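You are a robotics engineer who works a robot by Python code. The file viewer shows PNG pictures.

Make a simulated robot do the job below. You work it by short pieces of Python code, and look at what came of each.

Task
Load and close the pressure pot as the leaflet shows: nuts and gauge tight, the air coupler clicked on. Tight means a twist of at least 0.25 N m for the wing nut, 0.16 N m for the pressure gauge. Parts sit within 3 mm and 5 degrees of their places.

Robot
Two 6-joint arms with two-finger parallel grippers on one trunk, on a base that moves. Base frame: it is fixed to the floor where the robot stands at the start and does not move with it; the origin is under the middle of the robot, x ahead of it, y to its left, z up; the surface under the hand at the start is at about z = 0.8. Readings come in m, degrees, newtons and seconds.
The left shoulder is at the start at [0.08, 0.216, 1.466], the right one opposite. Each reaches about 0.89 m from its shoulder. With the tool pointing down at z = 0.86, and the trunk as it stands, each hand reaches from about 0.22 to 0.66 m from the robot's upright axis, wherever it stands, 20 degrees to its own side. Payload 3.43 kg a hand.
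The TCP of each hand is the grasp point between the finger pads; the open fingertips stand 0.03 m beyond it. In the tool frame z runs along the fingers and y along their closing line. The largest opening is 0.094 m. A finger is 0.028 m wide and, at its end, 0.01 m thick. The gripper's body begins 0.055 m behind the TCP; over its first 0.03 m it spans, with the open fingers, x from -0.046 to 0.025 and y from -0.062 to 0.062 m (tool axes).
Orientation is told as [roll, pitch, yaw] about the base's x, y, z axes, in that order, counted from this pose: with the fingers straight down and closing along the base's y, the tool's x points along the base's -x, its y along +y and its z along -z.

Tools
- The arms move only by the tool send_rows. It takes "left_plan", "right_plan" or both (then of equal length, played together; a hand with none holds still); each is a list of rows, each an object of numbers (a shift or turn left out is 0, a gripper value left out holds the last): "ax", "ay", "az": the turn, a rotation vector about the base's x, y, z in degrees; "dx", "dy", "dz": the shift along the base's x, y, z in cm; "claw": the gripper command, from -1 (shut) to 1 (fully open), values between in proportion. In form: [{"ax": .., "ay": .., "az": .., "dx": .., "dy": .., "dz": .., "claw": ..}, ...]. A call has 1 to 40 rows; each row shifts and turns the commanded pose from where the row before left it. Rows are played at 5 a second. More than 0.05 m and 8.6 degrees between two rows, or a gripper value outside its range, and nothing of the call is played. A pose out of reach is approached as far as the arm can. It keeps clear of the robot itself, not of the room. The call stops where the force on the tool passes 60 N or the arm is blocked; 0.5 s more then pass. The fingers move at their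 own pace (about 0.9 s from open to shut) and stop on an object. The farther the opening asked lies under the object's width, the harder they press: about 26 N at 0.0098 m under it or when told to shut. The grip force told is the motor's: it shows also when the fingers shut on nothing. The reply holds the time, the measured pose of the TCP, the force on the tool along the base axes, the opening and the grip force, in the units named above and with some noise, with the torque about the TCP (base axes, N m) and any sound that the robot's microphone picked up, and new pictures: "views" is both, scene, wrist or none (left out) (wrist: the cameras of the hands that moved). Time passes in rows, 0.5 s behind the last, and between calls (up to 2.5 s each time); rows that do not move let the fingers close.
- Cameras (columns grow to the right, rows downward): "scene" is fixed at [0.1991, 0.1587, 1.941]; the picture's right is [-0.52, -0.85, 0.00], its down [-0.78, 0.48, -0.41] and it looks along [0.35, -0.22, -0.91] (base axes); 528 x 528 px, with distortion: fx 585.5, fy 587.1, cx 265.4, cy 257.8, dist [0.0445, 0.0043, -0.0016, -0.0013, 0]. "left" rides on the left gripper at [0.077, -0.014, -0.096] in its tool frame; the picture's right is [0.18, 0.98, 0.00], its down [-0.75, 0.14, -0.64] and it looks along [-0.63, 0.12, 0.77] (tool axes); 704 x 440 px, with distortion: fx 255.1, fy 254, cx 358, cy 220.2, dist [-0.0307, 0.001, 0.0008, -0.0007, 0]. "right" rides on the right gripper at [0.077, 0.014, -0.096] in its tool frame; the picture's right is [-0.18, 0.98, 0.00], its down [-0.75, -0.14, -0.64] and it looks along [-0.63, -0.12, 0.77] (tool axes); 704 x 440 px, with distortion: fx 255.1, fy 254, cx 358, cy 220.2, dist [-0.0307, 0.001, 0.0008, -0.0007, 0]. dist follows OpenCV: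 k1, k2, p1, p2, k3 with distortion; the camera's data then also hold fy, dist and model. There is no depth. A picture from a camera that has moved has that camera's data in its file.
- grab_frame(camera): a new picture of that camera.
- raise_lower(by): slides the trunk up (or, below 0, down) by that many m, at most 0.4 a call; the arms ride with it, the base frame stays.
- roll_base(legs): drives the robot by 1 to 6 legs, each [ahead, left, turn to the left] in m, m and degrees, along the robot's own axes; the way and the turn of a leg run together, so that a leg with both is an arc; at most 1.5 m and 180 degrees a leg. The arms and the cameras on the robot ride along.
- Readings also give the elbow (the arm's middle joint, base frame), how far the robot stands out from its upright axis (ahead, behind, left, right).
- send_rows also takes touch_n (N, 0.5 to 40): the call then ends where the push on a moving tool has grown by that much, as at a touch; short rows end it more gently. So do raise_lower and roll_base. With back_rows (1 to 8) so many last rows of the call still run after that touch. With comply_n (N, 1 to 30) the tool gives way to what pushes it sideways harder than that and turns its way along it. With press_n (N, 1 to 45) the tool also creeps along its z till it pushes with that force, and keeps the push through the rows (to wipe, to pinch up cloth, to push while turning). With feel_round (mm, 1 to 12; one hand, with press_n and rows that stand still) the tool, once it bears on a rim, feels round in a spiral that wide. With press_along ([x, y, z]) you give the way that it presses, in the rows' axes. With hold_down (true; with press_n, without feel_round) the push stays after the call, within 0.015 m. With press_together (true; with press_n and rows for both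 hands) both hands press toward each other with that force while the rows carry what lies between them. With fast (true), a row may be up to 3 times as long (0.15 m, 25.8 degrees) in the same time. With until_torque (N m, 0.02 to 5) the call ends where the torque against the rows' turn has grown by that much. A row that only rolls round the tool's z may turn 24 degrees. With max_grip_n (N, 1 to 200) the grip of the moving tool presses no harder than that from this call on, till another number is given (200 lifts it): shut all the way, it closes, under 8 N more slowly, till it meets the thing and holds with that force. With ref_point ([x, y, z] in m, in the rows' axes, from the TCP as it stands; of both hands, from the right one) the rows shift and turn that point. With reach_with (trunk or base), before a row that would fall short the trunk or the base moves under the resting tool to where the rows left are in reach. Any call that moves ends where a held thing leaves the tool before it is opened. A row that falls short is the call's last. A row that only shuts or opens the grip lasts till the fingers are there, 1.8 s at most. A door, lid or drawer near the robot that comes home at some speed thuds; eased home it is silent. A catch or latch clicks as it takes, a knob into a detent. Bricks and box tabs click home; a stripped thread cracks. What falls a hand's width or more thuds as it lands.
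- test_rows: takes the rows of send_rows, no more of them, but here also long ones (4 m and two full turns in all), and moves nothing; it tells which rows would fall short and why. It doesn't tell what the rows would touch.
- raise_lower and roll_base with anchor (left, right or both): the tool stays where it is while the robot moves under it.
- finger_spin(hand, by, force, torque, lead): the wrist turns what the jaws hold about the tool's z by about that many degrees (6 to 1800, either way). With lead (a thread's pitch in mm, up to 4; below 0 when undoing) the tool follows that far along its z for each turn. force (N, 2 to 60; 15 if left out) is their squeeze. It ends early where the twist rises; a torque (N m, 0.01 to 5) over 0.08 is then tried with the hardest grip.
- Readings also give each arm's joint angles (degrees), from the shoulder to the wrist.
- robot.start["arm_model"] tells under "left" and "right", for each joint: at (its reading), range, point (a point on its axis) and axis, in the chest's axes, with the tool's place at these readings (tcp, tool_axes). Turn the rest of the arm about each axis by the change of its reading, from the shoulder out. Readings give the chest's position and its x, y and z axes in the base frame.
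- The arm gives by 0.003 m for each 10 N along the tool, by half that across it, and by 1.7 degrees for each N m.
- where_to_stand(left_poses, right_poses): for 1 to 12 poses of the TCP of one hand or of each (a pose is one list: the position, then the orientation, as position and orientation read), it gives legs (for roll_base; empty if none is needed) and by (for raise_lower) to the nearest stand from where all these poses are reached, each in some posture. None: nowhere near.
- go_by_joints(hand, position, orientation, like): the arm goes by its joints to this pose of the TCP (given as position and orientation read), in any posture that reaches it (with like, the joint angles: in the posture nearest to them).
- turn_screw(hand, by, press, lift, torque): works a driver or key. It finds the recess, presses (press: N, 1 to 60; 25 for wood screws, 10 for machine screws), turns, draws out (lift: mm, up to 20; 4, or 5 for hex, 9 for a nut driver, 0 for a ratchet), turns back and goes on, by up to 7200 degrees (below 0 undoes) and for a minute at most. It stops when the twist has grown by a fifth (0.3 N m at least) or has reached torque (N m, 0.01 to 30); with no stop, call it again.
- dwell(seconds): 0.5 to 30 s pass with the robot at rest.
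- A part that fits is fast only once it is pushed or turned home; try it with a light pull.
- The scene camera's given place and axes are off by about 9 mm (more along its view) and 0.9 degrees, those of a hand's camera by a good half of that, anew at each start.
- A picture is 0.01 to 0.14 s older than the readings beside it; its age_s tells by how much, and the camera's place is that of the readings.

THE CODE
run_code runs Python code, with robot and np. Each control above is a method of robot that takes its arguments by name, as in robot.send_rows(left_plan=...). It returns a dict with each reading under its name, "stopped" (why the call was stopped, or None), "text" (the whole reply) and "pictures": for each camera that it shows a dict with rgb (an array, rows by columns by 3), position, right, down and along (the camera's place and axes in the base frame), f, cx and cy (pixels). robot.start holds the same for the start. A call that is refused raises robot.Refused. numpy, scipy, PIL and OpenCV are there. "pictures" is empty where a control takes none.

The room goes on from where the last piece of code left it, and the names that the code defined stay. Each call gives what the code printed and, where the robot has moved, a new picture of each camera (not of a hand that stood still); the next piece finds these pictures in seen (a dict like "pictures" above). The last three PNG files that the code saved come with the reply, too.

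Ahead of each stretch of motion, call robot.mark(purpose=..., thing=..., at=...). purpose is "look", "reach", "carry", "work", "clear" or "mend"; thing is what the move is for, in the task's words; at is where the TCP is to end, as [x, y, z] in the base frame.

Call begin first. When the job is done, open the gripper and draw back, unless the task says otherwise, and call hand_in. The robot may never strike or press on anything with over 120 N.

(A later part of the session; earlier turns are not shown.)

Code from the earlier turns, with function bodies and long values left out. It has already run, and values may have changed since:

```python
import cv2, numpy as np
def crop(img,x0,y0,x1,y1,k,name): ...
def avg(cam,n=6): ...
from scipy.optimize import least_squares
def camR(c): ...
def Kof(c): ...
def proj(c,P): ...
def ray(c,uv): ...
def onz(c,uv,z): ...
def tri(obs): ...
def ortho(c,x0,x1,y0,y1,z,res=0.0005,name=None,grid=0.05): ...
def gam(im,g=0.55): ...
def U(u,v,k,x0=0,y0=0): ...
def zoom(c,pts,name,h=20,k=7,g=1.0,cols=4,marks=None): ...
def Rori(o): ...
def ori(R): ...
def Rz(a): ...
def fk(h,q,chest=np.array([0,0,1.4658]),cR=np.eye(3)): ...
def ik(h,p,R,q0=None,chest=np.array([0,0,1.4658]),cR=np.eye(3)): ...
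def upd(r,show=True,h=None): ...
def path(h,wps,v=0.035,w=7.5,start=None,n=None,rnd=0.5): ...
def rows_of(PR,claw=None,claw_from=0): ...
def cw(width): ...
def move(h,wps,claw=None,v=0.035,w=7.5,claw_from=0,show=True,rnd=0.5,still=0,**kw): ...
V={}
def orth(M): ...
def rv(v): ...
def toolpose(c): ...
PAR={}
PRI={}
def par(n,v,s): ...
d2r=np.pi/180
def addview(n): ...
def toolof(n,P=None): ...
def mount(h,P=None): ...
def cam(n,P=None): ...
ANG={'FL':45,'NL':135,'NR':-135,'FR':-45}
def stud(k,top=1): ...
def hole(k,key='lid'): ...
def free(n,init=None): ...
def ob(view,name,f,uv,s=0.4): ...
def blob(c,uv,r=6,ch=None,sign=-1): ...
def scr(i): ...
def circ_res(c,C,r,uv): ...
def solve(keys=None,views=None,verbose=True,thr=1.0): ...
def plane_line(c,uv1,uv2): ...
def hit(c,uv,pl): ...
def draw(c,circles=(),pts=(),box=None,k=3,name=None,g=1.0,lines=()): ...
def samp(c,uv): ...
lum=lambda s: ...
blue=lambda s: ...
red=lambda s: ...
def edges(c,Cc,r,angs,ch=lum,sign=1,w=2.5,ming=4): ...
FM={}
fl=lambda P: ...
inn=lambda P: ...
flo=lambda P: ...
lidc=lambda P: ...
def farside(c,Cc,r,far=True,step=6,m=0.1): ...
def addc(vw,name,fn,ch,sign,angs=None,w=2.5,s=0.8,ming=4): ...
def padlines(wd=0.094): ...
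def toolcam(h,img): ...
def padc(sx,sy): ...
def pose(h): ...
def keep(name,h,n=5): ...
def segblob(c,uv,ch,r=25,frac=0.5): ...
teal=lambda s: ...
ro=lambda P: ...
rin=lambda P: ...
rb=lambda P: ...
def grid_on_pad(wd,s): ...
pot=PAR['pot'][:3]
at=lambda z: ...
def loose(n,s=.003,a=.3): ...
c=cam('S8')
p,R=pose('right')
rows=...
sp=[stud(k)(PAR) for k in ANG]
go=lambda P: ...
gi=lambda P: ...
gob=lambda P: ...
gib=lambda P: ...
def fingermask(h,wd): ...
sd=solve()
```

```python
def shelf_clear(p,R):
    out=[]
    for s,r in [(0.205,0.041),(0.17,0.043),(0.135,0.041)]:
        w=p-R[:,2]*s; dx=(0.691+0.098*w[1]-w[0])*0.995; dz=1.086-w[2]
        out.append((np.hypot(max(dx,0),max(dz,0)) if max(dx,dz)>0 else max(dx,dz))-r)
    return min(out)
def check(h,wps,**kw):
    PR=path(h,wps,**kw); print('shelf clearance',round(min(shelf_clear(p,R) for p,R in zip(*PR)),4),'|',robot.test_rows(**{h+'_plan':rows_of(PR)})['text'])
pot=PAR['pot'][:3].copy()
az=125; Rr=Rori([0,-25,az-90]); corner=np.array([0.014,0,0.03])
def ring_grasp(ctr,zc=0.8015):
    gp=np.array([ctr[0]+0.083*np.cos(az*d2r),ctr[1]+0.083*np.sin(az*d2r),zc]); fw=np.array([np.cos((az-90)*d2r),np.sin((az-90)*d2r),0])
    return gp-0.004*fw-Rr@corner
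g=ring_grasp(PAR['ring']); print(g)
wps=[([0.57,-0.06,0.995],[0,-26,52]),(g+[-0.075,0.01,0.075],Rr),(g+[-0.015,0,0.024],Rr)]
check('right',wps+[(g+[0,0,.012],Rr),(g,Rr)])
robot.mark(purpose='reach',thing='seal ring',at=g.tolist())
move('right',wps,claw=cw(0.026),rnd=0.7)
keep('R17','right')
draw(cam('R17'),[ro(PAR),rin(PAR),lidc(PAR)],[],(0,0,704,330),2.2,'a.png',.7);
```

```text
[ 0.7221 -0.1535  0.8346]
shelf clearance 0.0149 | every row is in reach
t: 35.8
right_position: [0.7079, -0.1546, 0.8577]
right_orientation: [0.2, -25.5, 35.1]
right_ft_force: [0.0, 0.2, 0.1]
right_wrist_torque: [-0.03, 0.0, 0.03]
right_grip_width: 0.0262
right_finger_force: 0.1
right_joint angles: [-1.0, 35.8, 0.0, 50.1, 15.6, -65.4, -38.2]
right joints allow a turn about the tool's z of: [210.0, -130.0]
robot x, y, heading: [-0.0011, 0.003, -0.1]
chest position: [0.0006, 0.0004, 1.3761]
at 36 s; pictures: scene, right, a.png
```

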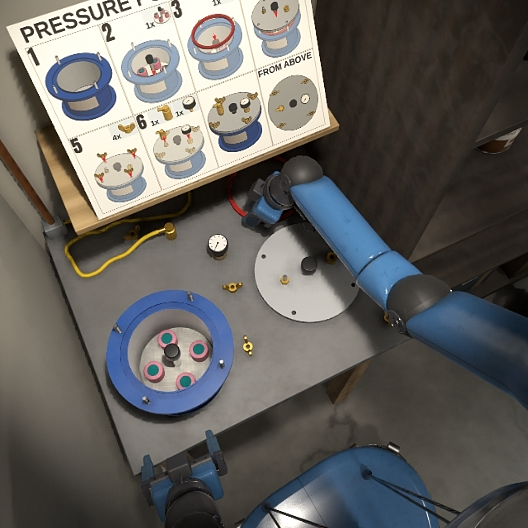

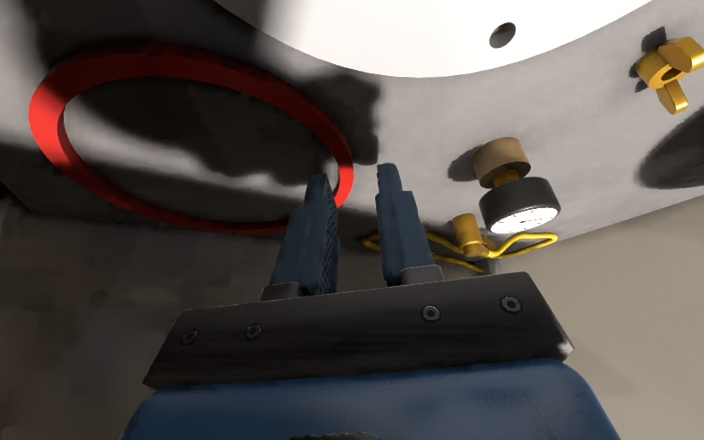

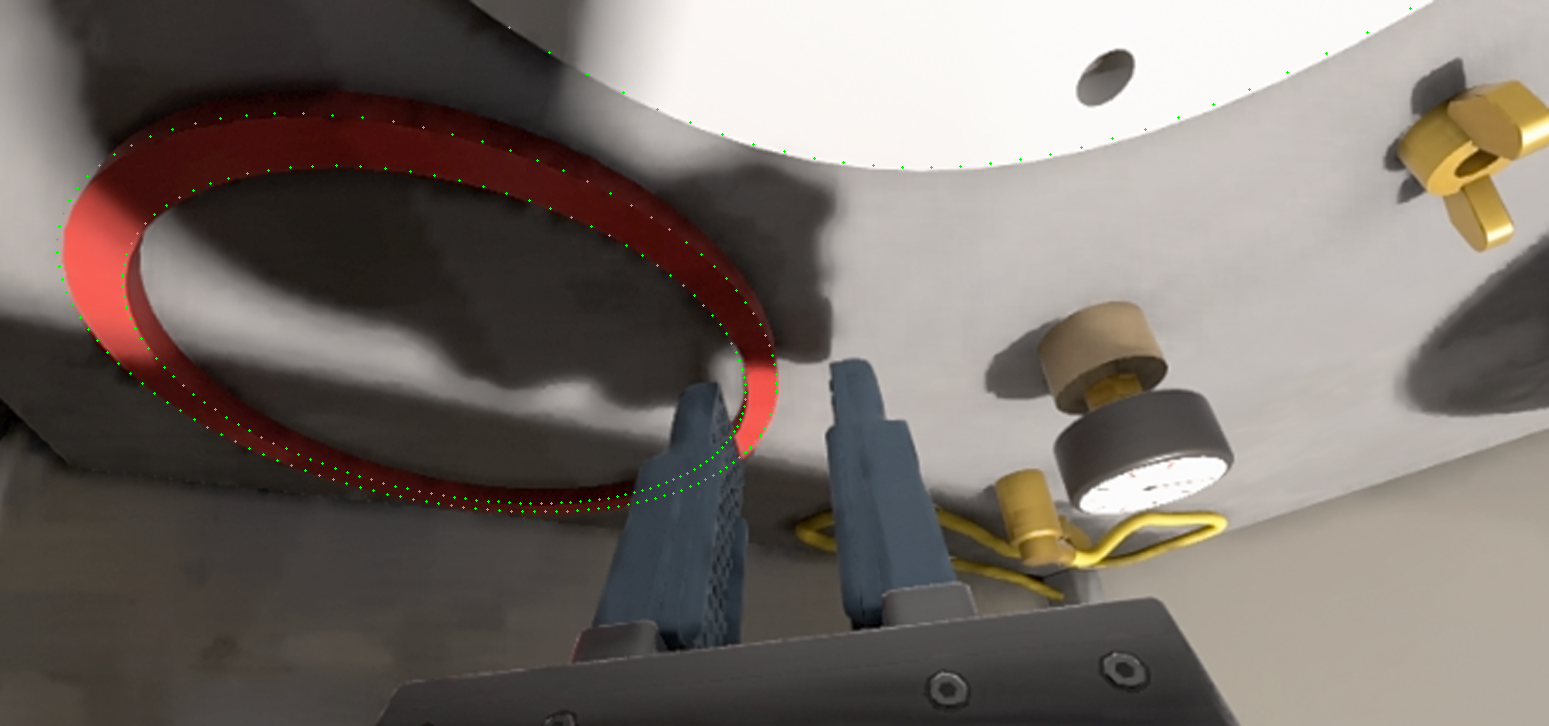

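```python
fingermask('right',.026)
redn=lambda s:100*(s[...,0]-s[...,1])/(s[...,0]+s[...,1]+20)
rib=lambda P:(np.r_[P['ring'][:2],P['ztab']],P['rr'][1])
c=cam('R17')
ob('R17','holeFL',hole('FL'),U(1105,77,2.2),0.4)
addc('R17','lid',lidc,lum,-1,ming=10)
addc('R17','ro',ro,red,-1,w=3,ming=3); addc('R17','rin',rin,red,1,farside(c,*rin(PAR),far=False),w=3,ming=3)
addc('R17','rb',rb,red,-1,farside(c,*rb(PAR),far=False,m=.3),w=3,ming=3); addc('R17','rib',rib,red,1,farside(c,*rib(PAR),m=.3),w=3,ming=3)
sd=solve(thr=1.3)
for k in ['m_right','pot','lid','ring','rr','ztab','v_R17']: print(k,PAR[k],sd[k])
g=ring_grasp(PAR['ring']); st=toolof('R17')
rows=rows_of(path('right',[(g+[0,0,.011],Rr),(g,Rr)],v=0.01,start=st,rnd=0.2))
upd(robot.send_rows(right_plan=rows,touch_n=5),h='right')
keep('R18','right'); print(toolof('R18')[0]-g)
```

```text
cir ('R1', 'flange') 5 0.27 0.51
  res ('R13', 'studNL') [-0.79  1.06]
cost 78.73210491822637 1261
m_right [ 0.0033  0.0009  0.0012 -0.0081 -0.0065 -0.0033] [0.0004 0.0002 0.0005 0.001  0.001  0.001 ]
pot [ 0.5187  0.1365  0.92   -0.0931] [0.0004 0.0003 0.0005 0.0017]
lid [ 0.5538 -0.1884  0.8097 -0.0929] [0.0004 0.0003 0.0006 0.0012]
ring [ 0.7725 -0.219   0.8075] [0.0009 0.0004 0.0007]
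rr [0.0881 0.0785] [0.0003 0.0003]
ztab [0.7999] [0.0007]
v_R17 [-0.0001 -0.0005 -0.0004 -0.0007  0.0018 -0.0001] [0.0003 0.0003 0.0003 0.0013 0.0013 0.0013]
t: 37.6
right_position: [0.72, -0.1525, 0.8347]
right_orientation: [0.0, -24.9, 35.2]
right_ft_force: [0.4, -0.2, 0.2]
right_wrist_torque: [0.01, -0.02, 0.0]
right_grip_width: 0.0262
right_finger_force: 0.0
right_joint angles: [-1.4, 42.1, 0.0, 34.3, 16.4, -56.4, -40.6]
right joints allow a turn about the tool's z of: [210.0, -130.0]
robot x, y, heading: [-0.0011, 0.003, -0.1]
chest position: [0.0007, 0.0005, 1.3761]
[-0.0007  0.0009  0.0003]
at 38 s; pictures: scene, right
```

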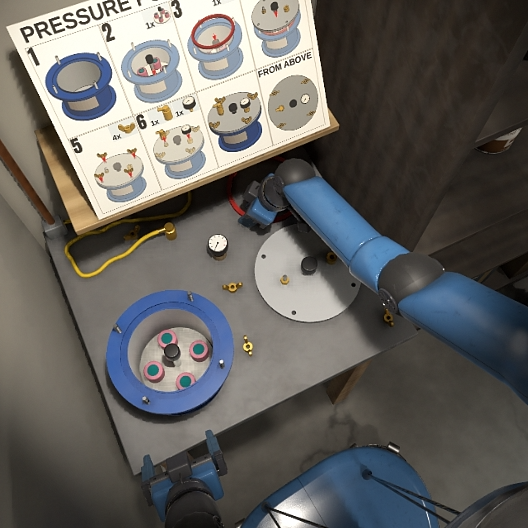

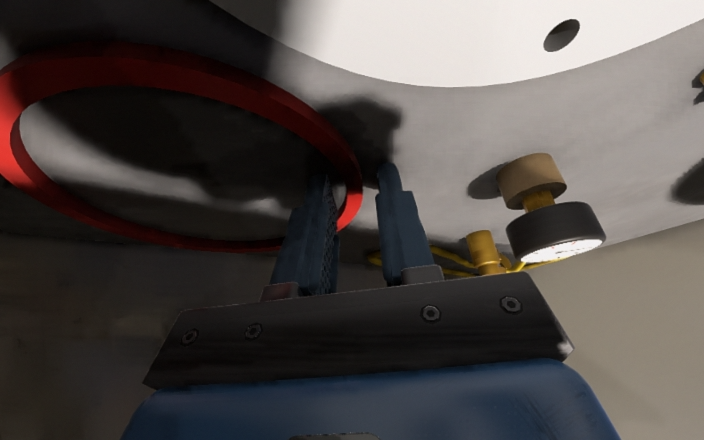

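```python
upd(robot.send_rows(right_plan=[{'dx':0.06,'dy':-0.08,'claw':-1},{'claw':-1},{'dx':0}]),h='right')
keep('R19','right')
robot.mark(purpose='carry',thing='seal ring',at=[0.436,0.14,0.952])
upd(robot.send_rows(right_plan=[{'dz':0.2},{'dz':0.4},{'dz':0.5,'dx':-0.1},{'dz':0.5,'dx':-0.4},{'dz':0.3,'dx':-0.4}]),h='right')
keep('R20','right')
crop(np.vstack([gam(V[n]['rgb'],.6)[20:290,:480] for n in ['R19','R20']]),0,0,480,540,2.4,'a.png')
```

```text
t: 38.7
right_position: [0.7219, -0.153, 0.8341]
right_orientation: [0.1, -24.9, 35.2]
right_ft_force: [-0.2, -0.9, -0.4]
right_mean force: [-0.07, -0.53, 0.78]
right_wrist_torque: [0.0, 0.03, 0.0]
right_grip_width: 0.0077
right_finger_force: 26.1
right_joint angles: [-1.3, 42.4, 0.0, 33.8, 16.5, -56.2, -40.8]
right joints allow a turn about the tool's z of: [210.0, -130.0]
robot x, y, heading: [-0.0011, 0.003, -0.1]
chest position: [0.0004, 0.0004, 1.3761]
t: 40.2
right_position: [0.7123, -0.1526, 0.8539]
right_orientation: [0.1, -24.9, 35.2]
right_ft_force: [-0.2, -0.8, -0.4]
right_wrist_torque: [0.03, 0.02, -0.02]
right_grip_width: 0.0077
right_finger_force: 26.2
right_joint angles: [-1.3, 37.4, 0.0, 46.6, 15.3, -63.8, -38.3]
right joints allow a turn about the tool's z of: [210.0, -130.0]
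robot x, y, heading: [-0.0011, 0.003, -0.1]
chest position: [0.0006, 0.0005, 1.3761]
at 40 s; pictures: scene, right, a.png
```

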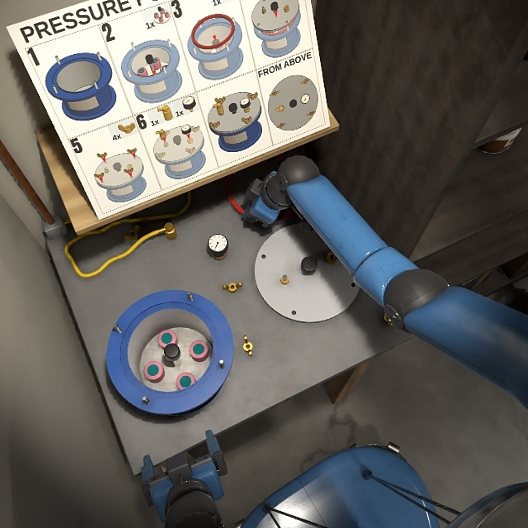

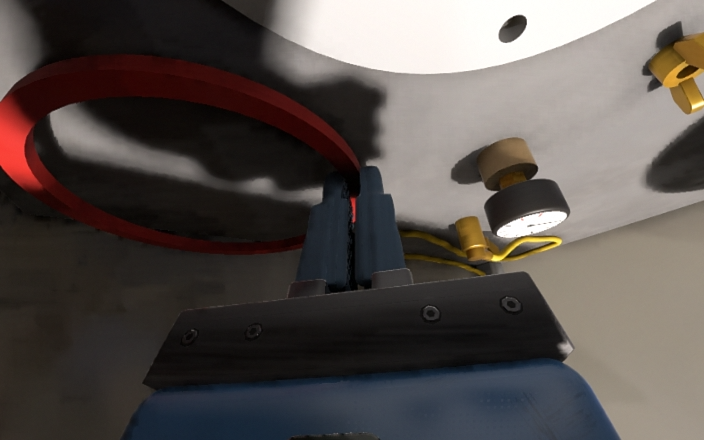

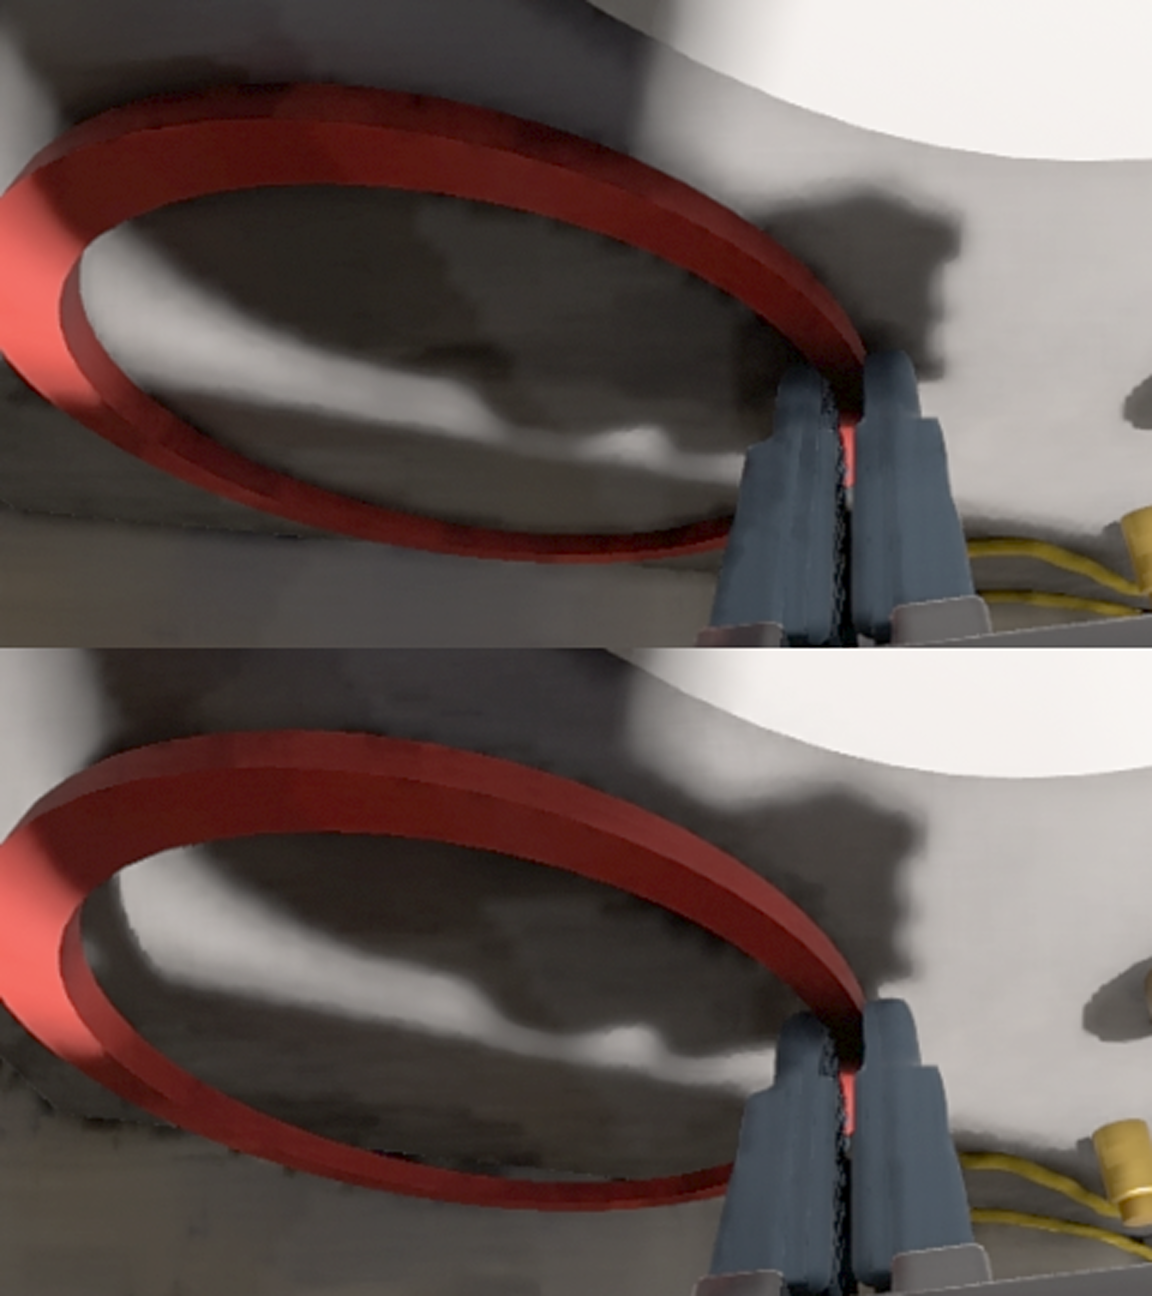

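```python
def objcam(c,p,R):
    d=dict(c); d['position']=R.T@(c['position']-p); d['right'],d['down'],d['along']=camR(c)@R; return d
def fit_obj(c,p,R,getobs,ws=(12,6,3,2),prior=(0.02,10),verbose=True):
    p0,R0_=p.copy(),R.copy(); x=np.zeros(6)
    for w in ws:
        obs=getobs(objcam(c,p0+x[:3],R0_@rv(x[3:])),w)
        def f(x):
            oc=objcam(c,p0+x[:3],R0_@rv(x[3:])); out=[x[:3]/prior[0],x[3:]/(np.array(prior[1])*d2r)]
            for o in obs:
                if len(o)==3 and len(o[2]): out.append(circ_res(oc,np.array(o[0],float),o[1],o[2])/0.5)
                elif len(o)==2: out.append((proj(oc,o[0])[0]-o[1])/0.2)
            return np.concatenate(out)
        r=least_squares(f,x,x_scale=1e-3,loss='cauchy',f_scale=max(w/2,1.5)); x=r.x
    sd=np.sqrt(np.diag(np.linalg.inv(r.jac.T@r.jac)))
    if verbose: print('fit n',len(r.fun),'med',np.median(abs(r.fun[6:])).round(2),'sd',sd)
    return p0+x[:3],R0_@rv(x[3:])
RO,RI,RH=0.088,0.0783,0.0075
def ringobs(oc,w):
    T=np.array([0,0,RH]);B=np.zeros(3)
    return [(T,RO,edges(oc,T,RO,farside(oc,T,RO,step=3),red,-1,w,2)),(T,RI,edges(oc,T,RI,farside(oc,T,RI,False,3),red,1,w,2)),
            (B,RO,edges(oc,B,RO,farside(oc,B,RO,False,3,.3),redn,-1,w,2)),(B,RI,edges(oc,B,RI,farside(oc,B,RI,True,3,.3),redn,1,w,2))]
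fingermask('right',.026)
for n in ['R17','R18']:
    pr,Rring=fit_obj(cam(n),np.r_[PAR['ring'][:2],0.8],np.eye(3),ringobs,(4,2)); print(n,pr,np.degrees(Rring[:2,2]))
fingermask('right',.0077)
pr,Rring=fit_obj(cam('R19'),np.r_[PAR['ring'][:2],0.8],np.eye(3),ringobs); print('R19',pr,np.degrees(Rring[:2,2]))
p,R=toolof('R19'); ring_p,ring_R=R.T@(pr-p),R.T@Rring
ring_p,ring_R=fit_obj(toolcam('right',V['R20']),ring_p,ring_R,ringobs,(3,2)); print(ring_p, 'corner in ring',ring_R.T@(corner-ring_p))
draw(objcam(toolcam('right',V['R20']),ring_p,ring_R),[([0,0,RH],RO),([0,0,RH],RI),([0,0,0],RO)],[],(0,20,480,290),3,'a.png',.6);
```

```text
fit n 172 med 0.38 sd [0.0001 0.0001 0.0001 0.001  0.0009 0.1745]
R17 [ 0.7724 -0.2191  0.7999] [-0.0376  0.0251]
fit n 158 med 0.33 sd [0.0001 0.0001 0.0001 0.0008 0.0008 0.1745]
R18 [ 0.772  -0.2186  0.8004] [-0.0761 -0.0572]
fit n 154 med 0.41 sd [0.0002 0.0001 0.0001 0.0011 0.0011 0.1745]
R19 [ 0.7758 -0.2158  0.801 ] [-0.1086  0.0199]
fit n 154 med 0.7 sd [0.0001 0.0002 0.0002 0.0012 0.0012 0.1745]
[ 0.0075 -0.0816  0.0334] corner in ring [-0.053   0.0625  0.0003]
at 40 s; pictures: a.png
```

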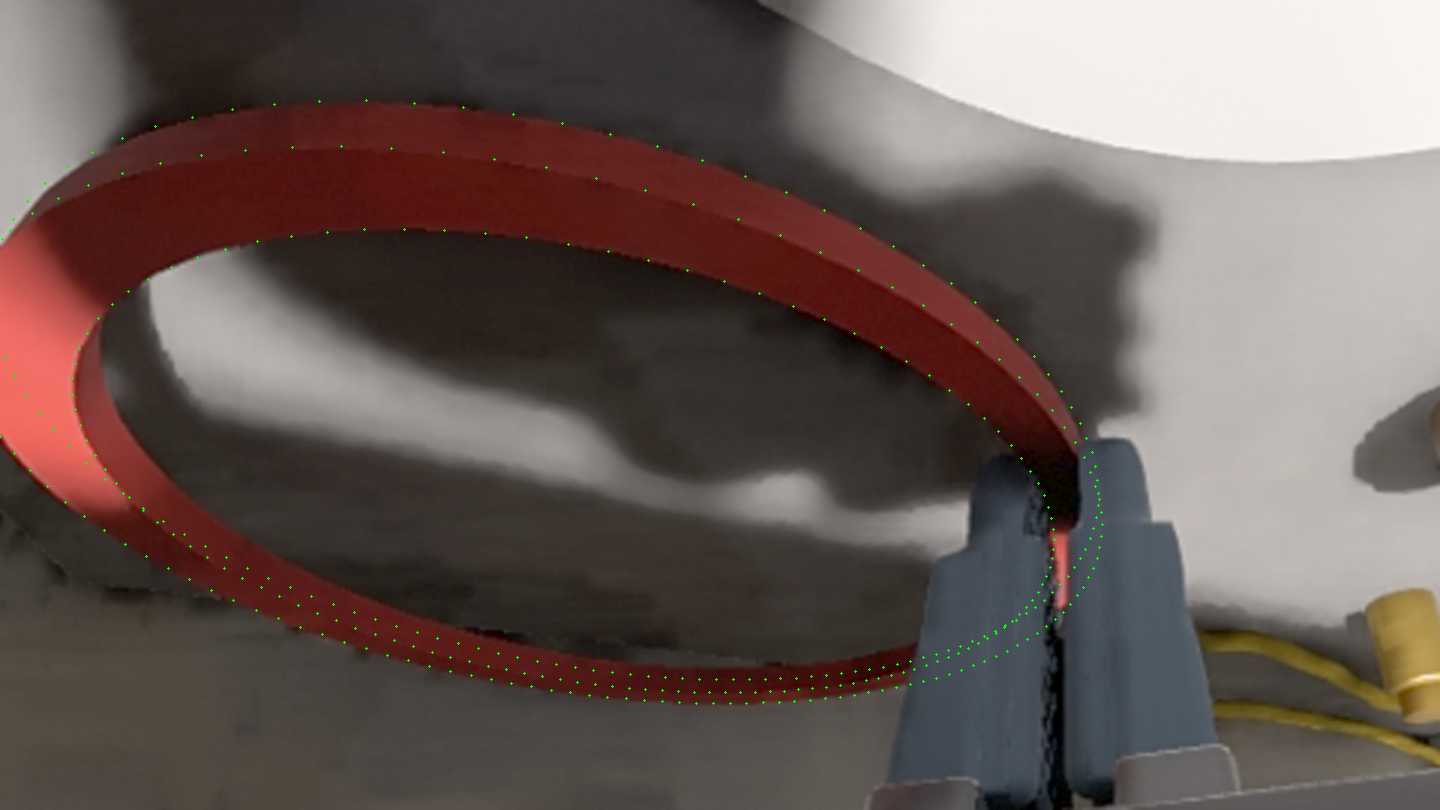

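```python
def level(R,objR):
    n=R@objR[:,2]; ax=np.cross(n,[0,0,1]); return rv(ax/max(np.linalg.norm(ax),1e-9)*np.arccos(np.clip(n[2],-1,1)))@R
Rq=level(Rori([0,-25,84]),ring_R)
atr=lambda z: np.r_[pot[:2],z]-Rq@ring_p
p,R=pose('right')
wps=[(p+[-0.05,0,0.035],Rr),([0.58,-0.11,0.97],[0,-25,45]),([0.49,-0.03,1.005],[0,-25,62]),(atr(0.968),Rq)]
check('right',wps+[(atr(0.917),Rq)])
rows=rows_of(path('right',wps,v=0.028,w=6,rnd=0.8))+rows_of(path('right',[(atr(0.926),Rq)],v=0.016,start=(atr(0.968),Rq)))
upd(robot.send_rows(right_plan=rows),h='right')
keep('R21','right');keep('L9','left');keep('S10','scene')
draw(cam('R21'),[fl(PAR),inn(PAR)],[stud(k)(PAR) for k in ANG],(0,0,520,320),2.8,'a.png',.7);
```

```text
shelf clearance 0.0132 | every row is in reach
t: 45.1
right_position: [0.4379, 0.1375, 0.9587]
right_orientation: [-0.2, -24.9, 83.9]
right_ft_force: [-0.5, 0.0, -0.2]
right_wrist_torque: [0.01, 0.01, 0.0]
right_grip_width: 0.0077
right_finger_force: 25.8
right_joint angles: [-37.6, 16.1, 0.0, 99.9, 17.7, -97.7, -41.0]
right joints allow a turn about the tool's z of: [210.0, -130.0]
robot x, y, heading: [-0.0011, 0.003, -0.1]
chest position: [0.0006, 0.0005, 1.3761]
at 45 s; pictures: scene, right, a.png
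```

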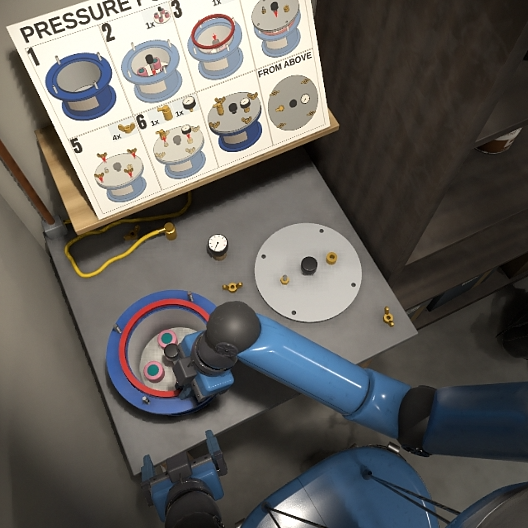

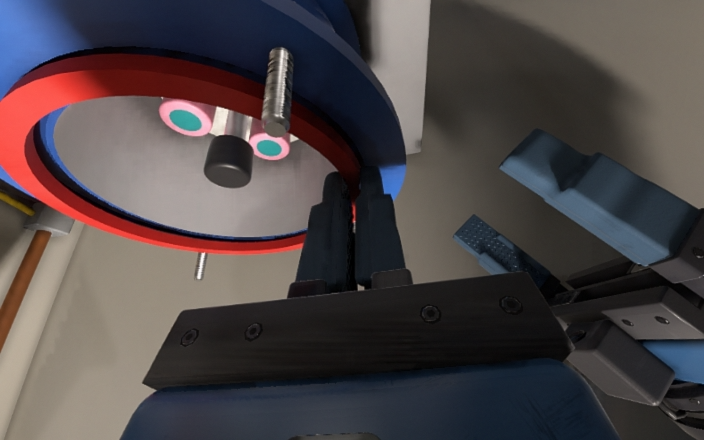

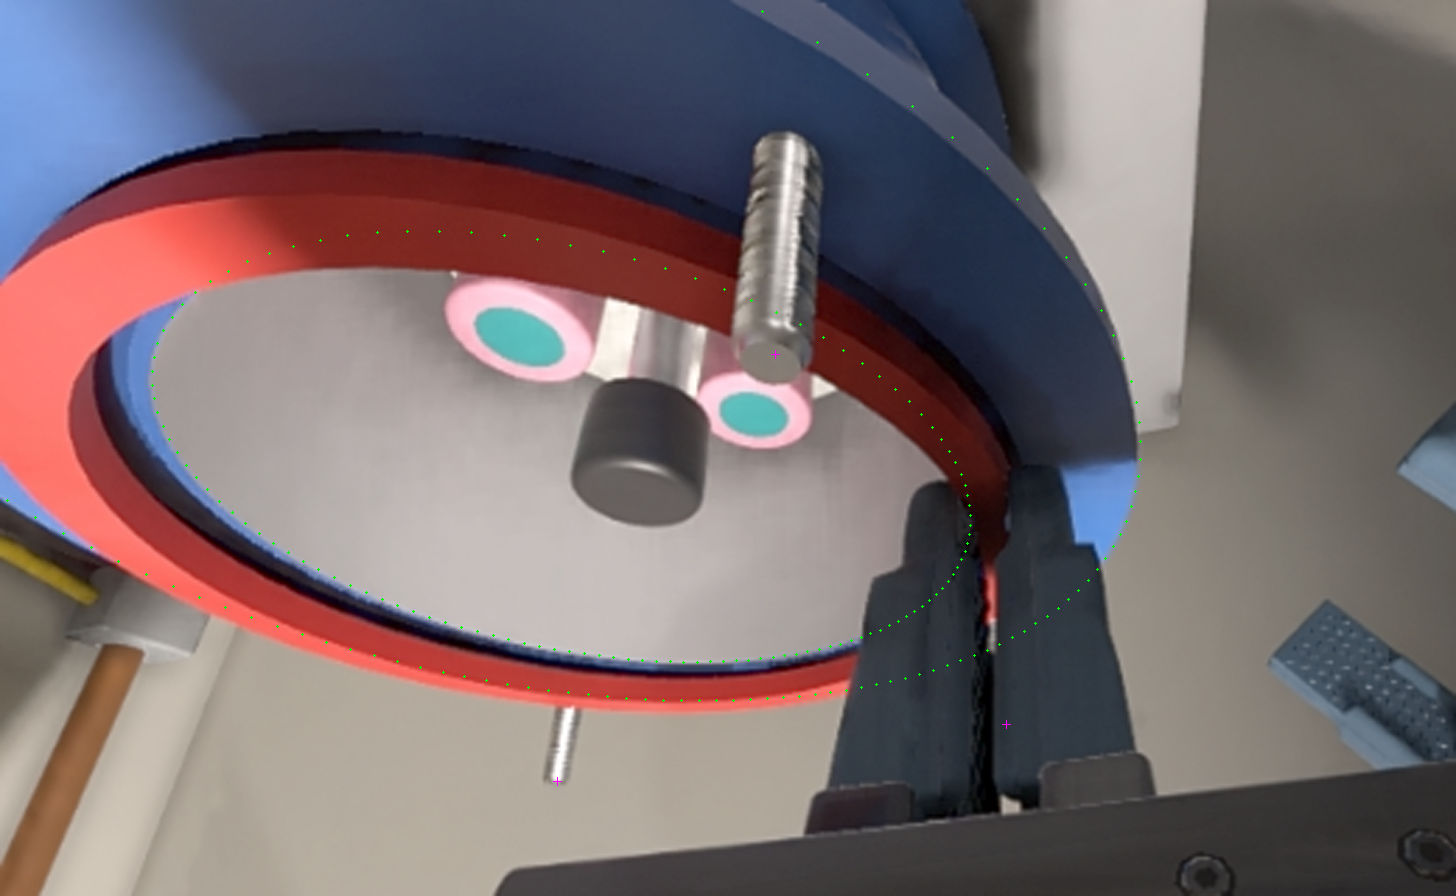

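```python
ob('R21','studNR',stud('NR'),U(770,362,2.8),0.4);ob('R21','studFL',stud('FL'),U(556,780,2.8),0.5)
addc('R21','inner',inn,blue,1,np.r_[-25:100:4],w=2.5); addc('R21','flange',fl,blue,-1,np.r_[160:205:3],w=2.5)
print(solve(['v_R21'],['R21']),PAR['v_R21'])
p,R=toolof('R21')
for RO,RI,RH in [(0.0875,0.078,0.007),(0.088,0.078,0.007),(0.088,0.0783,0.0075),(0.0878,0.0782,0.007)]:
    pr,Rg_=fit_obj(cam('R21'),p+R@ring_p,R@ring_R,ringobs,(3,2)); print(RO,RI,RH,pr-pot,np.degrees(Rg_[:2,2]))
c=cam('S10'); T=pr+[0,0,RH]
for r_,sg,angs in [(RO,-1,np.r_[-25:100:4]),(RI,1,np.r_[80:160:4])]:
    Q=onz(c,edges(c,T,r_,angs,red,sg,2),T[2]); print((np.hypot(Q[:,0]-pot[0],Q[:,1]-pot[1])*1000).round(1))
```

```text
cir ('R21', 'flange') 13 -0.17 1.02
cost 11.901693241219242 52
{'v_R21': array([0.0001, 0.0002, 0.0002, 0.0014, 0.0012, 0.0012])} [-0.0007 -0.0003 -0.0003  0.0011 -0.0013 -0.    ]
fit n 101 med 0.24 sd [0.0002 0.0001 0.0002 0.0014 0.0012 0.1745]
0.0875 0.078 0.007 [-0.0003 -0.0018  0.0055] [-0.5222 -0.0064]
fit n 101 med 0.31 sd [0.0002 0.0001 0.0002 0.0015 0.0013 0.1745]
0.088 0.078 0.007 [ 0.0004 -0.0016  0.005 ] [-0.5443 -0.1656]
fit n 110 med 0.51 sd [0.0002 0.0001 0.0002 0.0015 0.0013 0.1745]
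0.088 0.0783 0.0075 [ 0.0008 -0.0011  0.0043] [-0.5665 -0.1793]
fit n 106 med 0.31 sd [0.0002 0.0001 0.0002 0.0015 0.0012 0.1745]
0.0878 0.0782 0.007 [ 0.0001 -0.0016  0.0053] [-0.4993 -0.0373]
[89.7 89.8 89.7 89.4 89.5 89.6 89.3 89.3 89.  89.1 89.2 88.9 88.8 88.7 88.5 88.6 88.2 87.7 88.1 88.1 87.8 87.7 87.5 87.4 87.5 87.3 86.9 86.8 87.1
 87.1 87.1 87.1]
[76.8 77.  77.  77.1 77.  77.  77.2 77.  76.9 76.8 76.8 76.7 76.6 76.5 76.6 76.8 76.8 76.7 76.8 76.9]
at 45 s; pictures: none, as the robot has not moved
```

```python
RO,RI,RH=0.088,0.0783,0.0073
pr=pot+[0.0007,-0.0012,0.0047]; ring_p=R.T@(pr-p); ring_R=R.T@Rg_
Rq=level(R,ring_R)
rows=rows_of(path('right',[(np.r_[pot[:2],0.9212]-Rq@ring_p,Rq)],start=(p,R),n=2))
upd(robot.send_rows(right_plan=rows,touch_n=3),h='right')
keep('R22','right');keep('S11','scene',10)
addc('R22','inner',inn,blue,1,np.r_[-25:100:4],w=2.5); addc('R22','flange',fl,blue,-1,np.r_[160:185:3],w=2.5)
draw(cam('R22'),[go(PAR)],[stud(k)(PAR) for k in ANG],(0,20,420,300),3.5,'a.png',.6);
ortho(cam('S11'),0.40,0.64,0.02,0.26,0.928,0.00025,'b.png',0);
```

```text
t: 45.9
right_position: [0.4359, 0.1381, 0.9555]
right_orientation: [0.4, -25.0, 83.8]
right_ft_force: [-0.4, 0.3, -0.5]
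right_wrist_torque: [0.01, 0.02, 0.0]
right_grip_width: 0.0077
right_finger_force: 25.7
right_joint angles: [-37.5, 16.1, 0.0, 99.4, 18.2, -97.4, -41.0]
right joints allow a turn about the tool's z of: [210.0, -130.0]
robot x, y, heading: [-0.0011, 0.003, -0.1]
chest position: [0.0005, 0.0006, 1.3761]
at 46 s; pictures: scene, a.png, b.png
```

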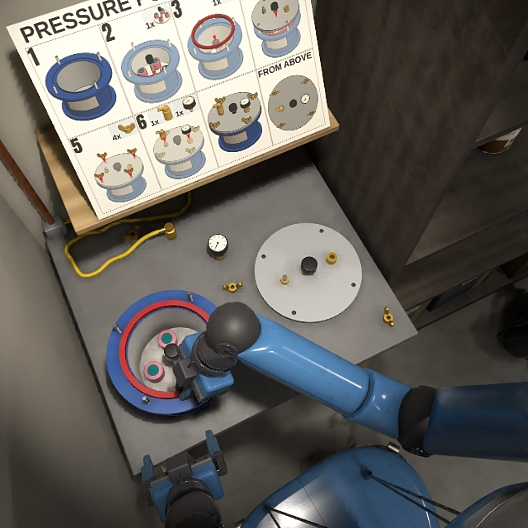

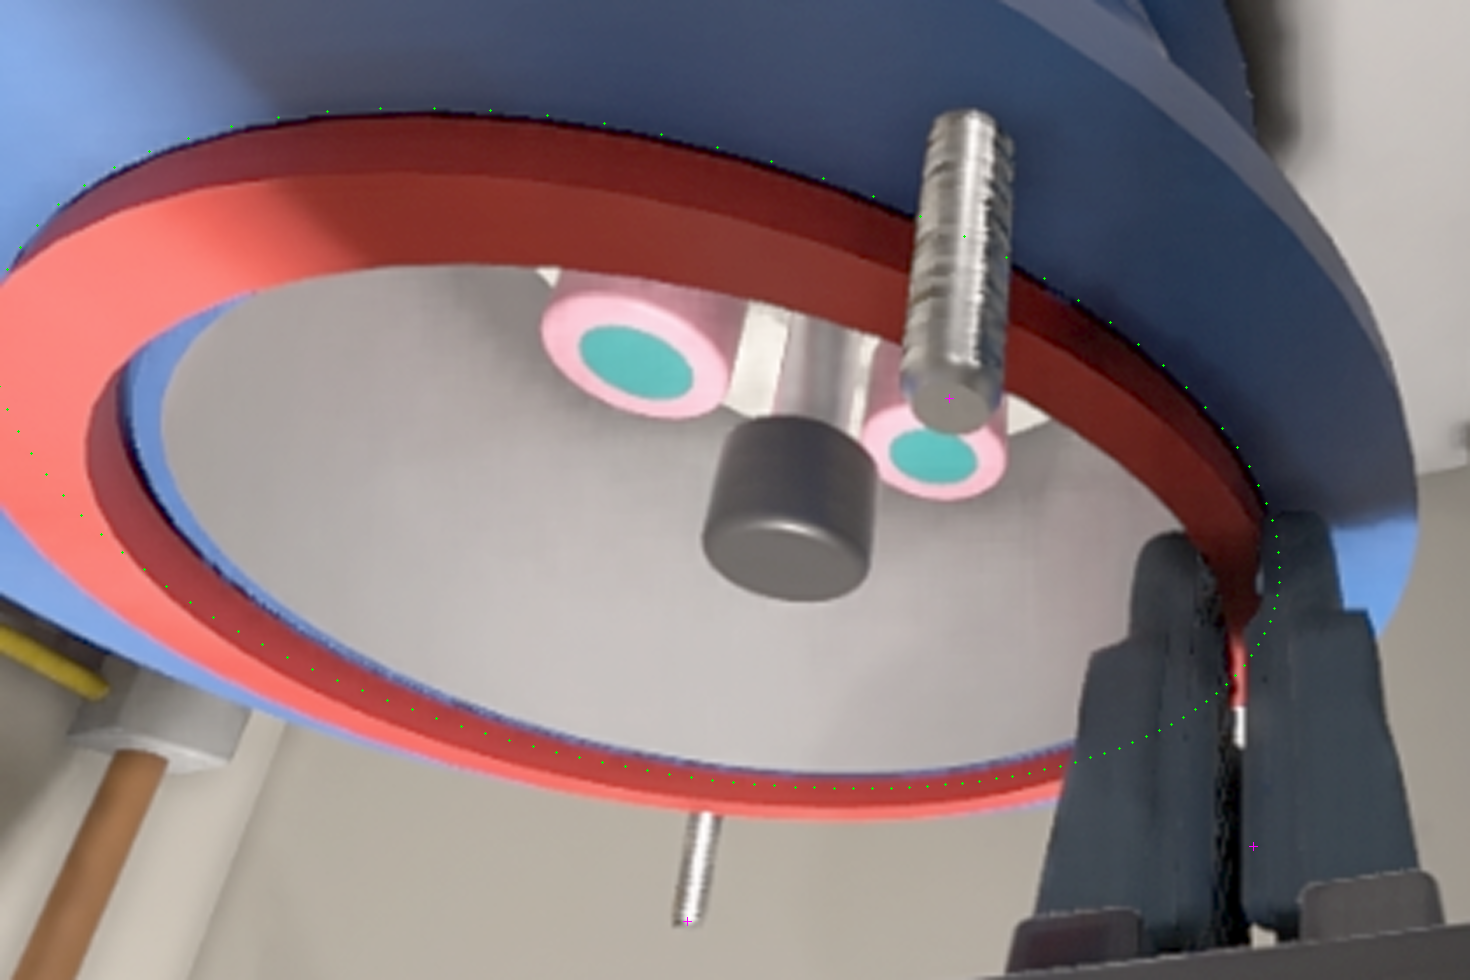

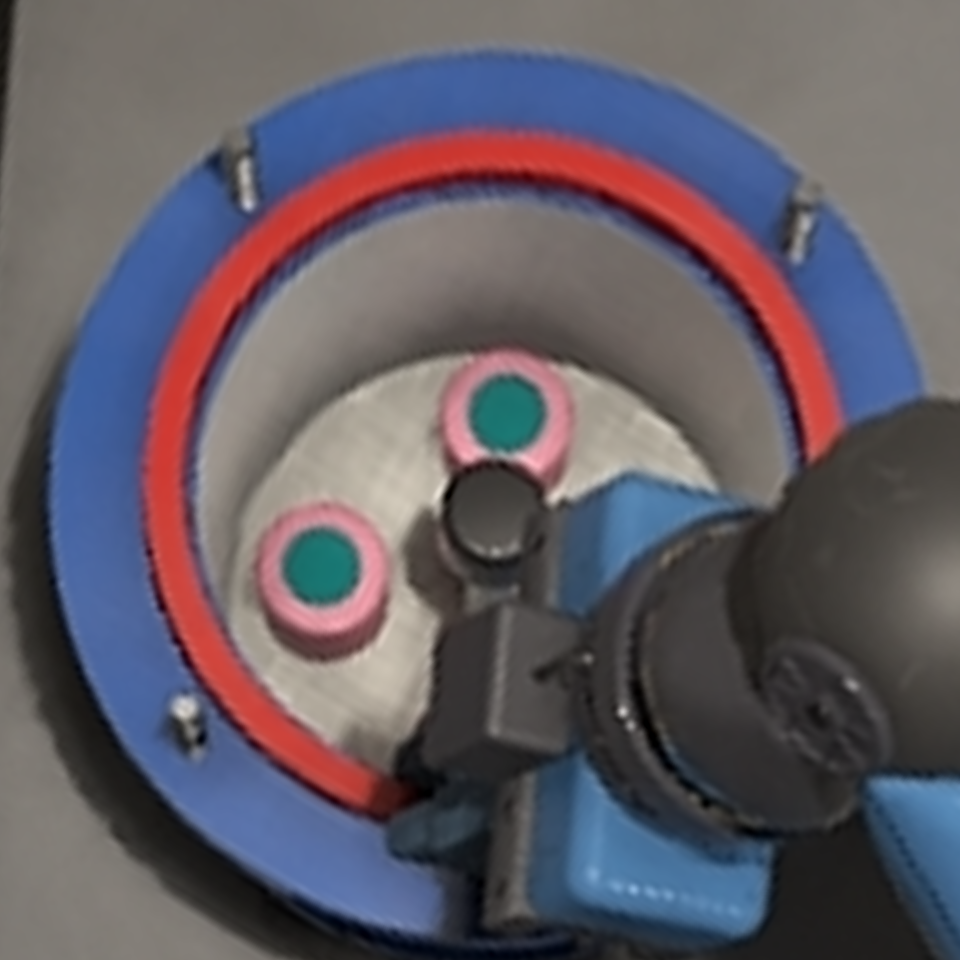

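```python
ob('R22','studNR',stud('NR'),U(950,408,3.5,0,20),0.4);ob('R22','studFL',stud('FL'),U(686,924,3.5,0,20),0.5)
solve(['v_R22'],['R22']); p,R=toolof('R22'); e=p+R@ring_p-pot; print(e,np.degrees((R@ring_R)[:2,2]))
c=cam('S11'); T=pot+[0,0,e[2]+RH]
for r_,sg,angs in [(RO,-1,np.r_[-70:100:6]),(RI,1,np.r_[80:160:6])]:
    Q=onz(c,edges(c,T,r_,angs,red,sg,2),T[2]); print((np.hypot(Q[:,0]-pot[0],Q[:,1]-pot[1])*1000).round(1))
if np.linalg.norm(e[:2])<0.001:
    upd(robot.send_rows(right_plan=[{'dx':-e[0]*70,'dy':-e[1]*70,'dz':-0.05}]+[{'dz':-0.08}]*5,touch_n=3),h='right')
    keep('R23','right'); draw(cam('R23'),[],[],(0,20,420,300),3.5,'a.png',.6);
```

```text
cost 6.157125970416162 46
[-0.0004 -0.0004  0.0014] [-0.0362 -0.3605]
[88.2 88.2 88.  88.2 88.2 88.  88.6 88.6 88.  88.  88.4 88.2 88.  88.  88.2 88.2 88.  88.  88.2 87.8 87.6 87.8 87.8 87.8 87.7 87.5 87.5 87.5 87.5]
[77.5 77.8 77.8 77.6 77.8 77.8 77.6 77.8 77.6 77.6 77.8 77.6 77.8 77.8]
t: 47.8
right_position: [0.4376, 0.1373, 0.9538]
right_orientation: [0.2, -25.1, 83.7]
right_ft_force: [0.7, 1.2, -0.1]
right_wrist_torque: [-0.02, -0.01, 0.06]
right_grip_width: 0.0077
right_finger_force: 26.1
right_joint angles: [-37.5, 16.0, 0.0, 99.0, 18.1, -96.9, -41.3]
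right joints allow a turn about the tool's z of: [210.0, -130.0]
robot x, y, heading: [-0.0011, 0.003, -0.1]
chest position: [0.0003, 0.0006, 1.3761]
stopped in row 6 (right hand): the force on the tool changed by as much as was asked; the commanded pose now lies on the row's line, as far along as the tool got
at 48 s; pictures: scene, a.png
```

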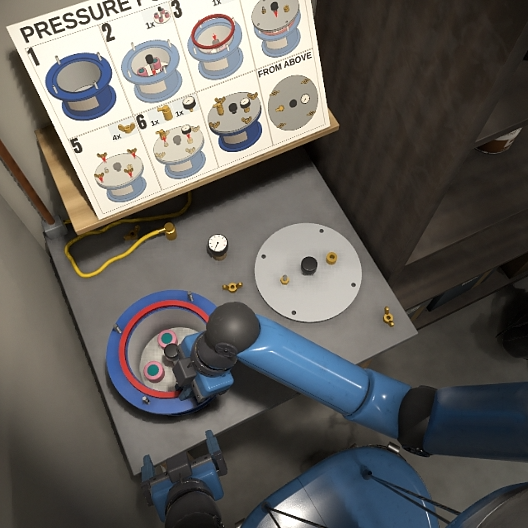

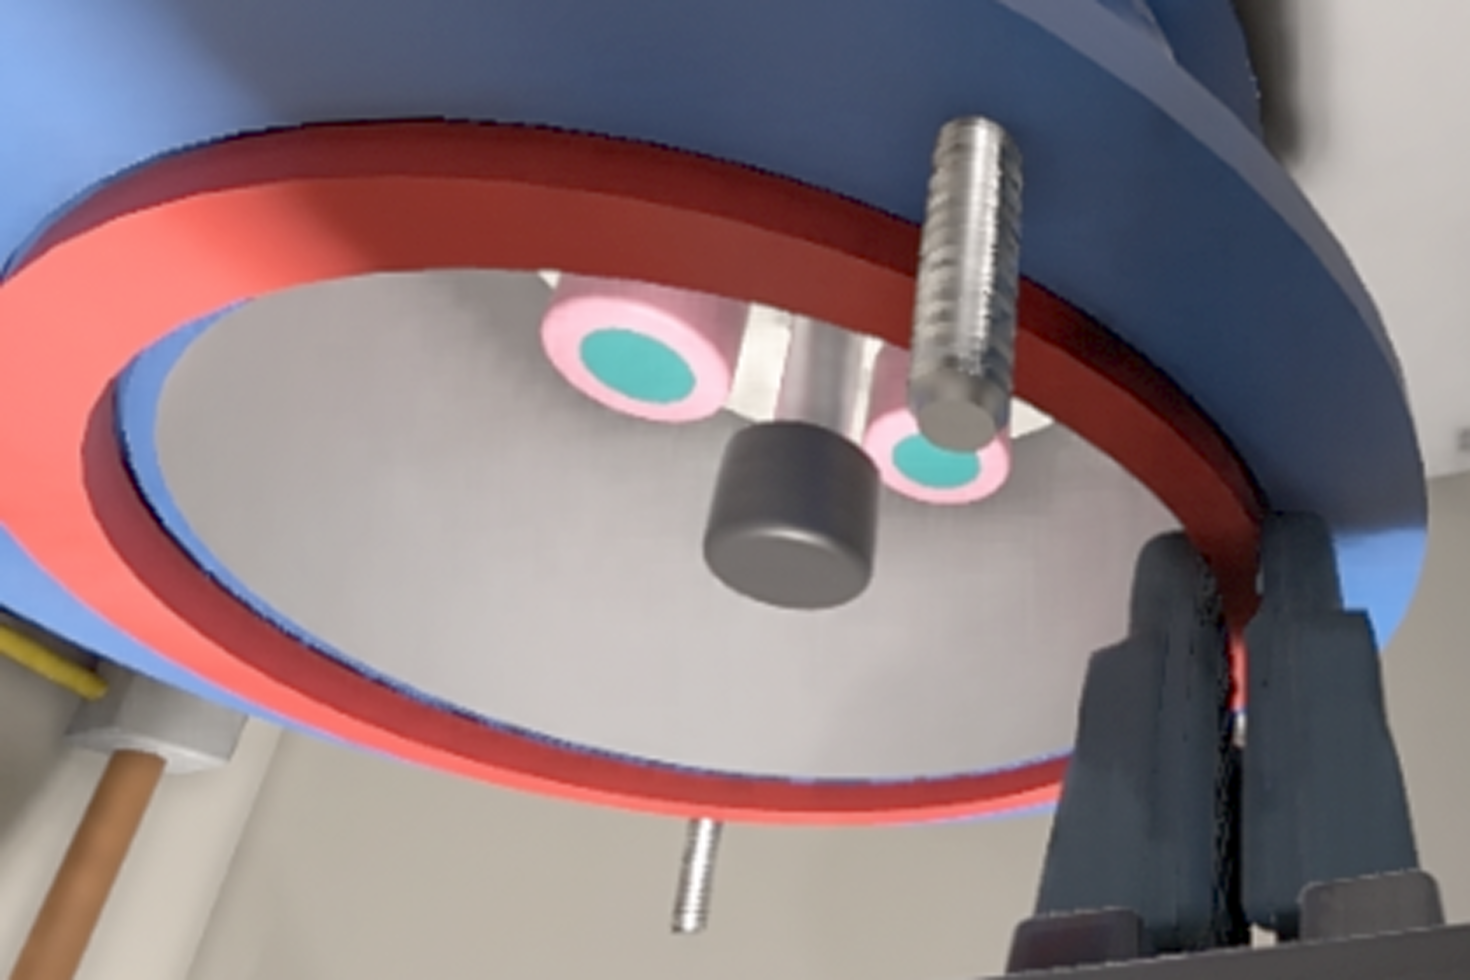

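```python
def potview(n,studs,inner=None,flange=None):
    for k,uv in studs.items(): ob(n,'stud'+k,stud(k),uv,0.4)
    if inner is not None: addc(n,'inner',inn,blue,1,inner,w=2.5)
    if flange is not None: addc(n,'flange',fl,blue,-1,flange,w=2.5)
    solve(['v_'+n],[n]); return toolof(n)
p,R=potview('R23',{'NR':U(956,424,3.5,0,20),'FL':U(685,931,3.5,0,20)},np.r_[-25:100:4],np.r_[160:185:3])
print(p-toolof('R22')[0], p+R@ring_p-pot)
pr,Rg_=fit_obj(cam('R23'),p+R@ring_p,R@ring_R,ringobs,(3,2)); print(pr-pot,np.degrees(Rg_[:2,2]))
p,R=toolof('R22');pr,Rg_=fit_obj(cam('R22'),p+R@ring_p,R@ring_R,ringobs,(3,2)); print(pr-pot,np.degrees(Rg_[:2,2]))
keep('L10','left',8);keep('S12','scene',10)
crop(np.vstack([gam(V[n]['rgb'],.7)[175:255,270:420] for n in ['L9','L10']]),0,0,150,160,7,'a.png')
c=cam('S12'); T=pot+[0,0,RH]
for r_,sg,angs in [(RO,-1,np.r_[-70:100:6]),(RI,1,np.r_[80:160:6])]:
    Q=onz(c,edges(c,T,r_,angs,red,sg,2),T[2]); print((np.hypot(Q[:,0]-pot[0],Q[:,1]-pot[1])*1000).round(1))
crop(np.vstack([gam(V[n]['rgb'],.55)[40:130,0:300] for n in ['R22','R23']]),0,0,300,180,5,'b.png')
```

```text
res ('R23', 'studFL') [ 0.52 -0.87]
cost 10.472494627147602 46
[ 0.0009  0.0005 -0.0024] [ 0.0007  0.0002 -0.0007]
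fit n 151 med 0.81 sd [0.0002 0.0001 0.0002 0.0016 0.0015 0.1745]
[ 0.0006  0.0004 -0.0002] [-0.6177 -0.5958]
fit n 145 med 0.86 sd [0.0002 0.0001 0.0002 0.0014 0.0014 0.1745]
[-0.0004 -0.0005  0.0011] [-0.0032 -0.3179]
[88.  88.2 88.6 88.6 88.6 88.6 89.2 89.2 89.  89.2 89.4 89.4 89.6 89.6 89.2 89.3 89.5 89.3 89.3 88.9 89.3 88.9 88.7 88.5 88.3 88.2 88.  87.8 87.8]
[78.1 78.3 78.1 78.1 77.8 78.  77.6 77.6 77.5 77.3 77.5 77.3 77.3 76.9]
at 48 s; pictures: a.png, b.png
```

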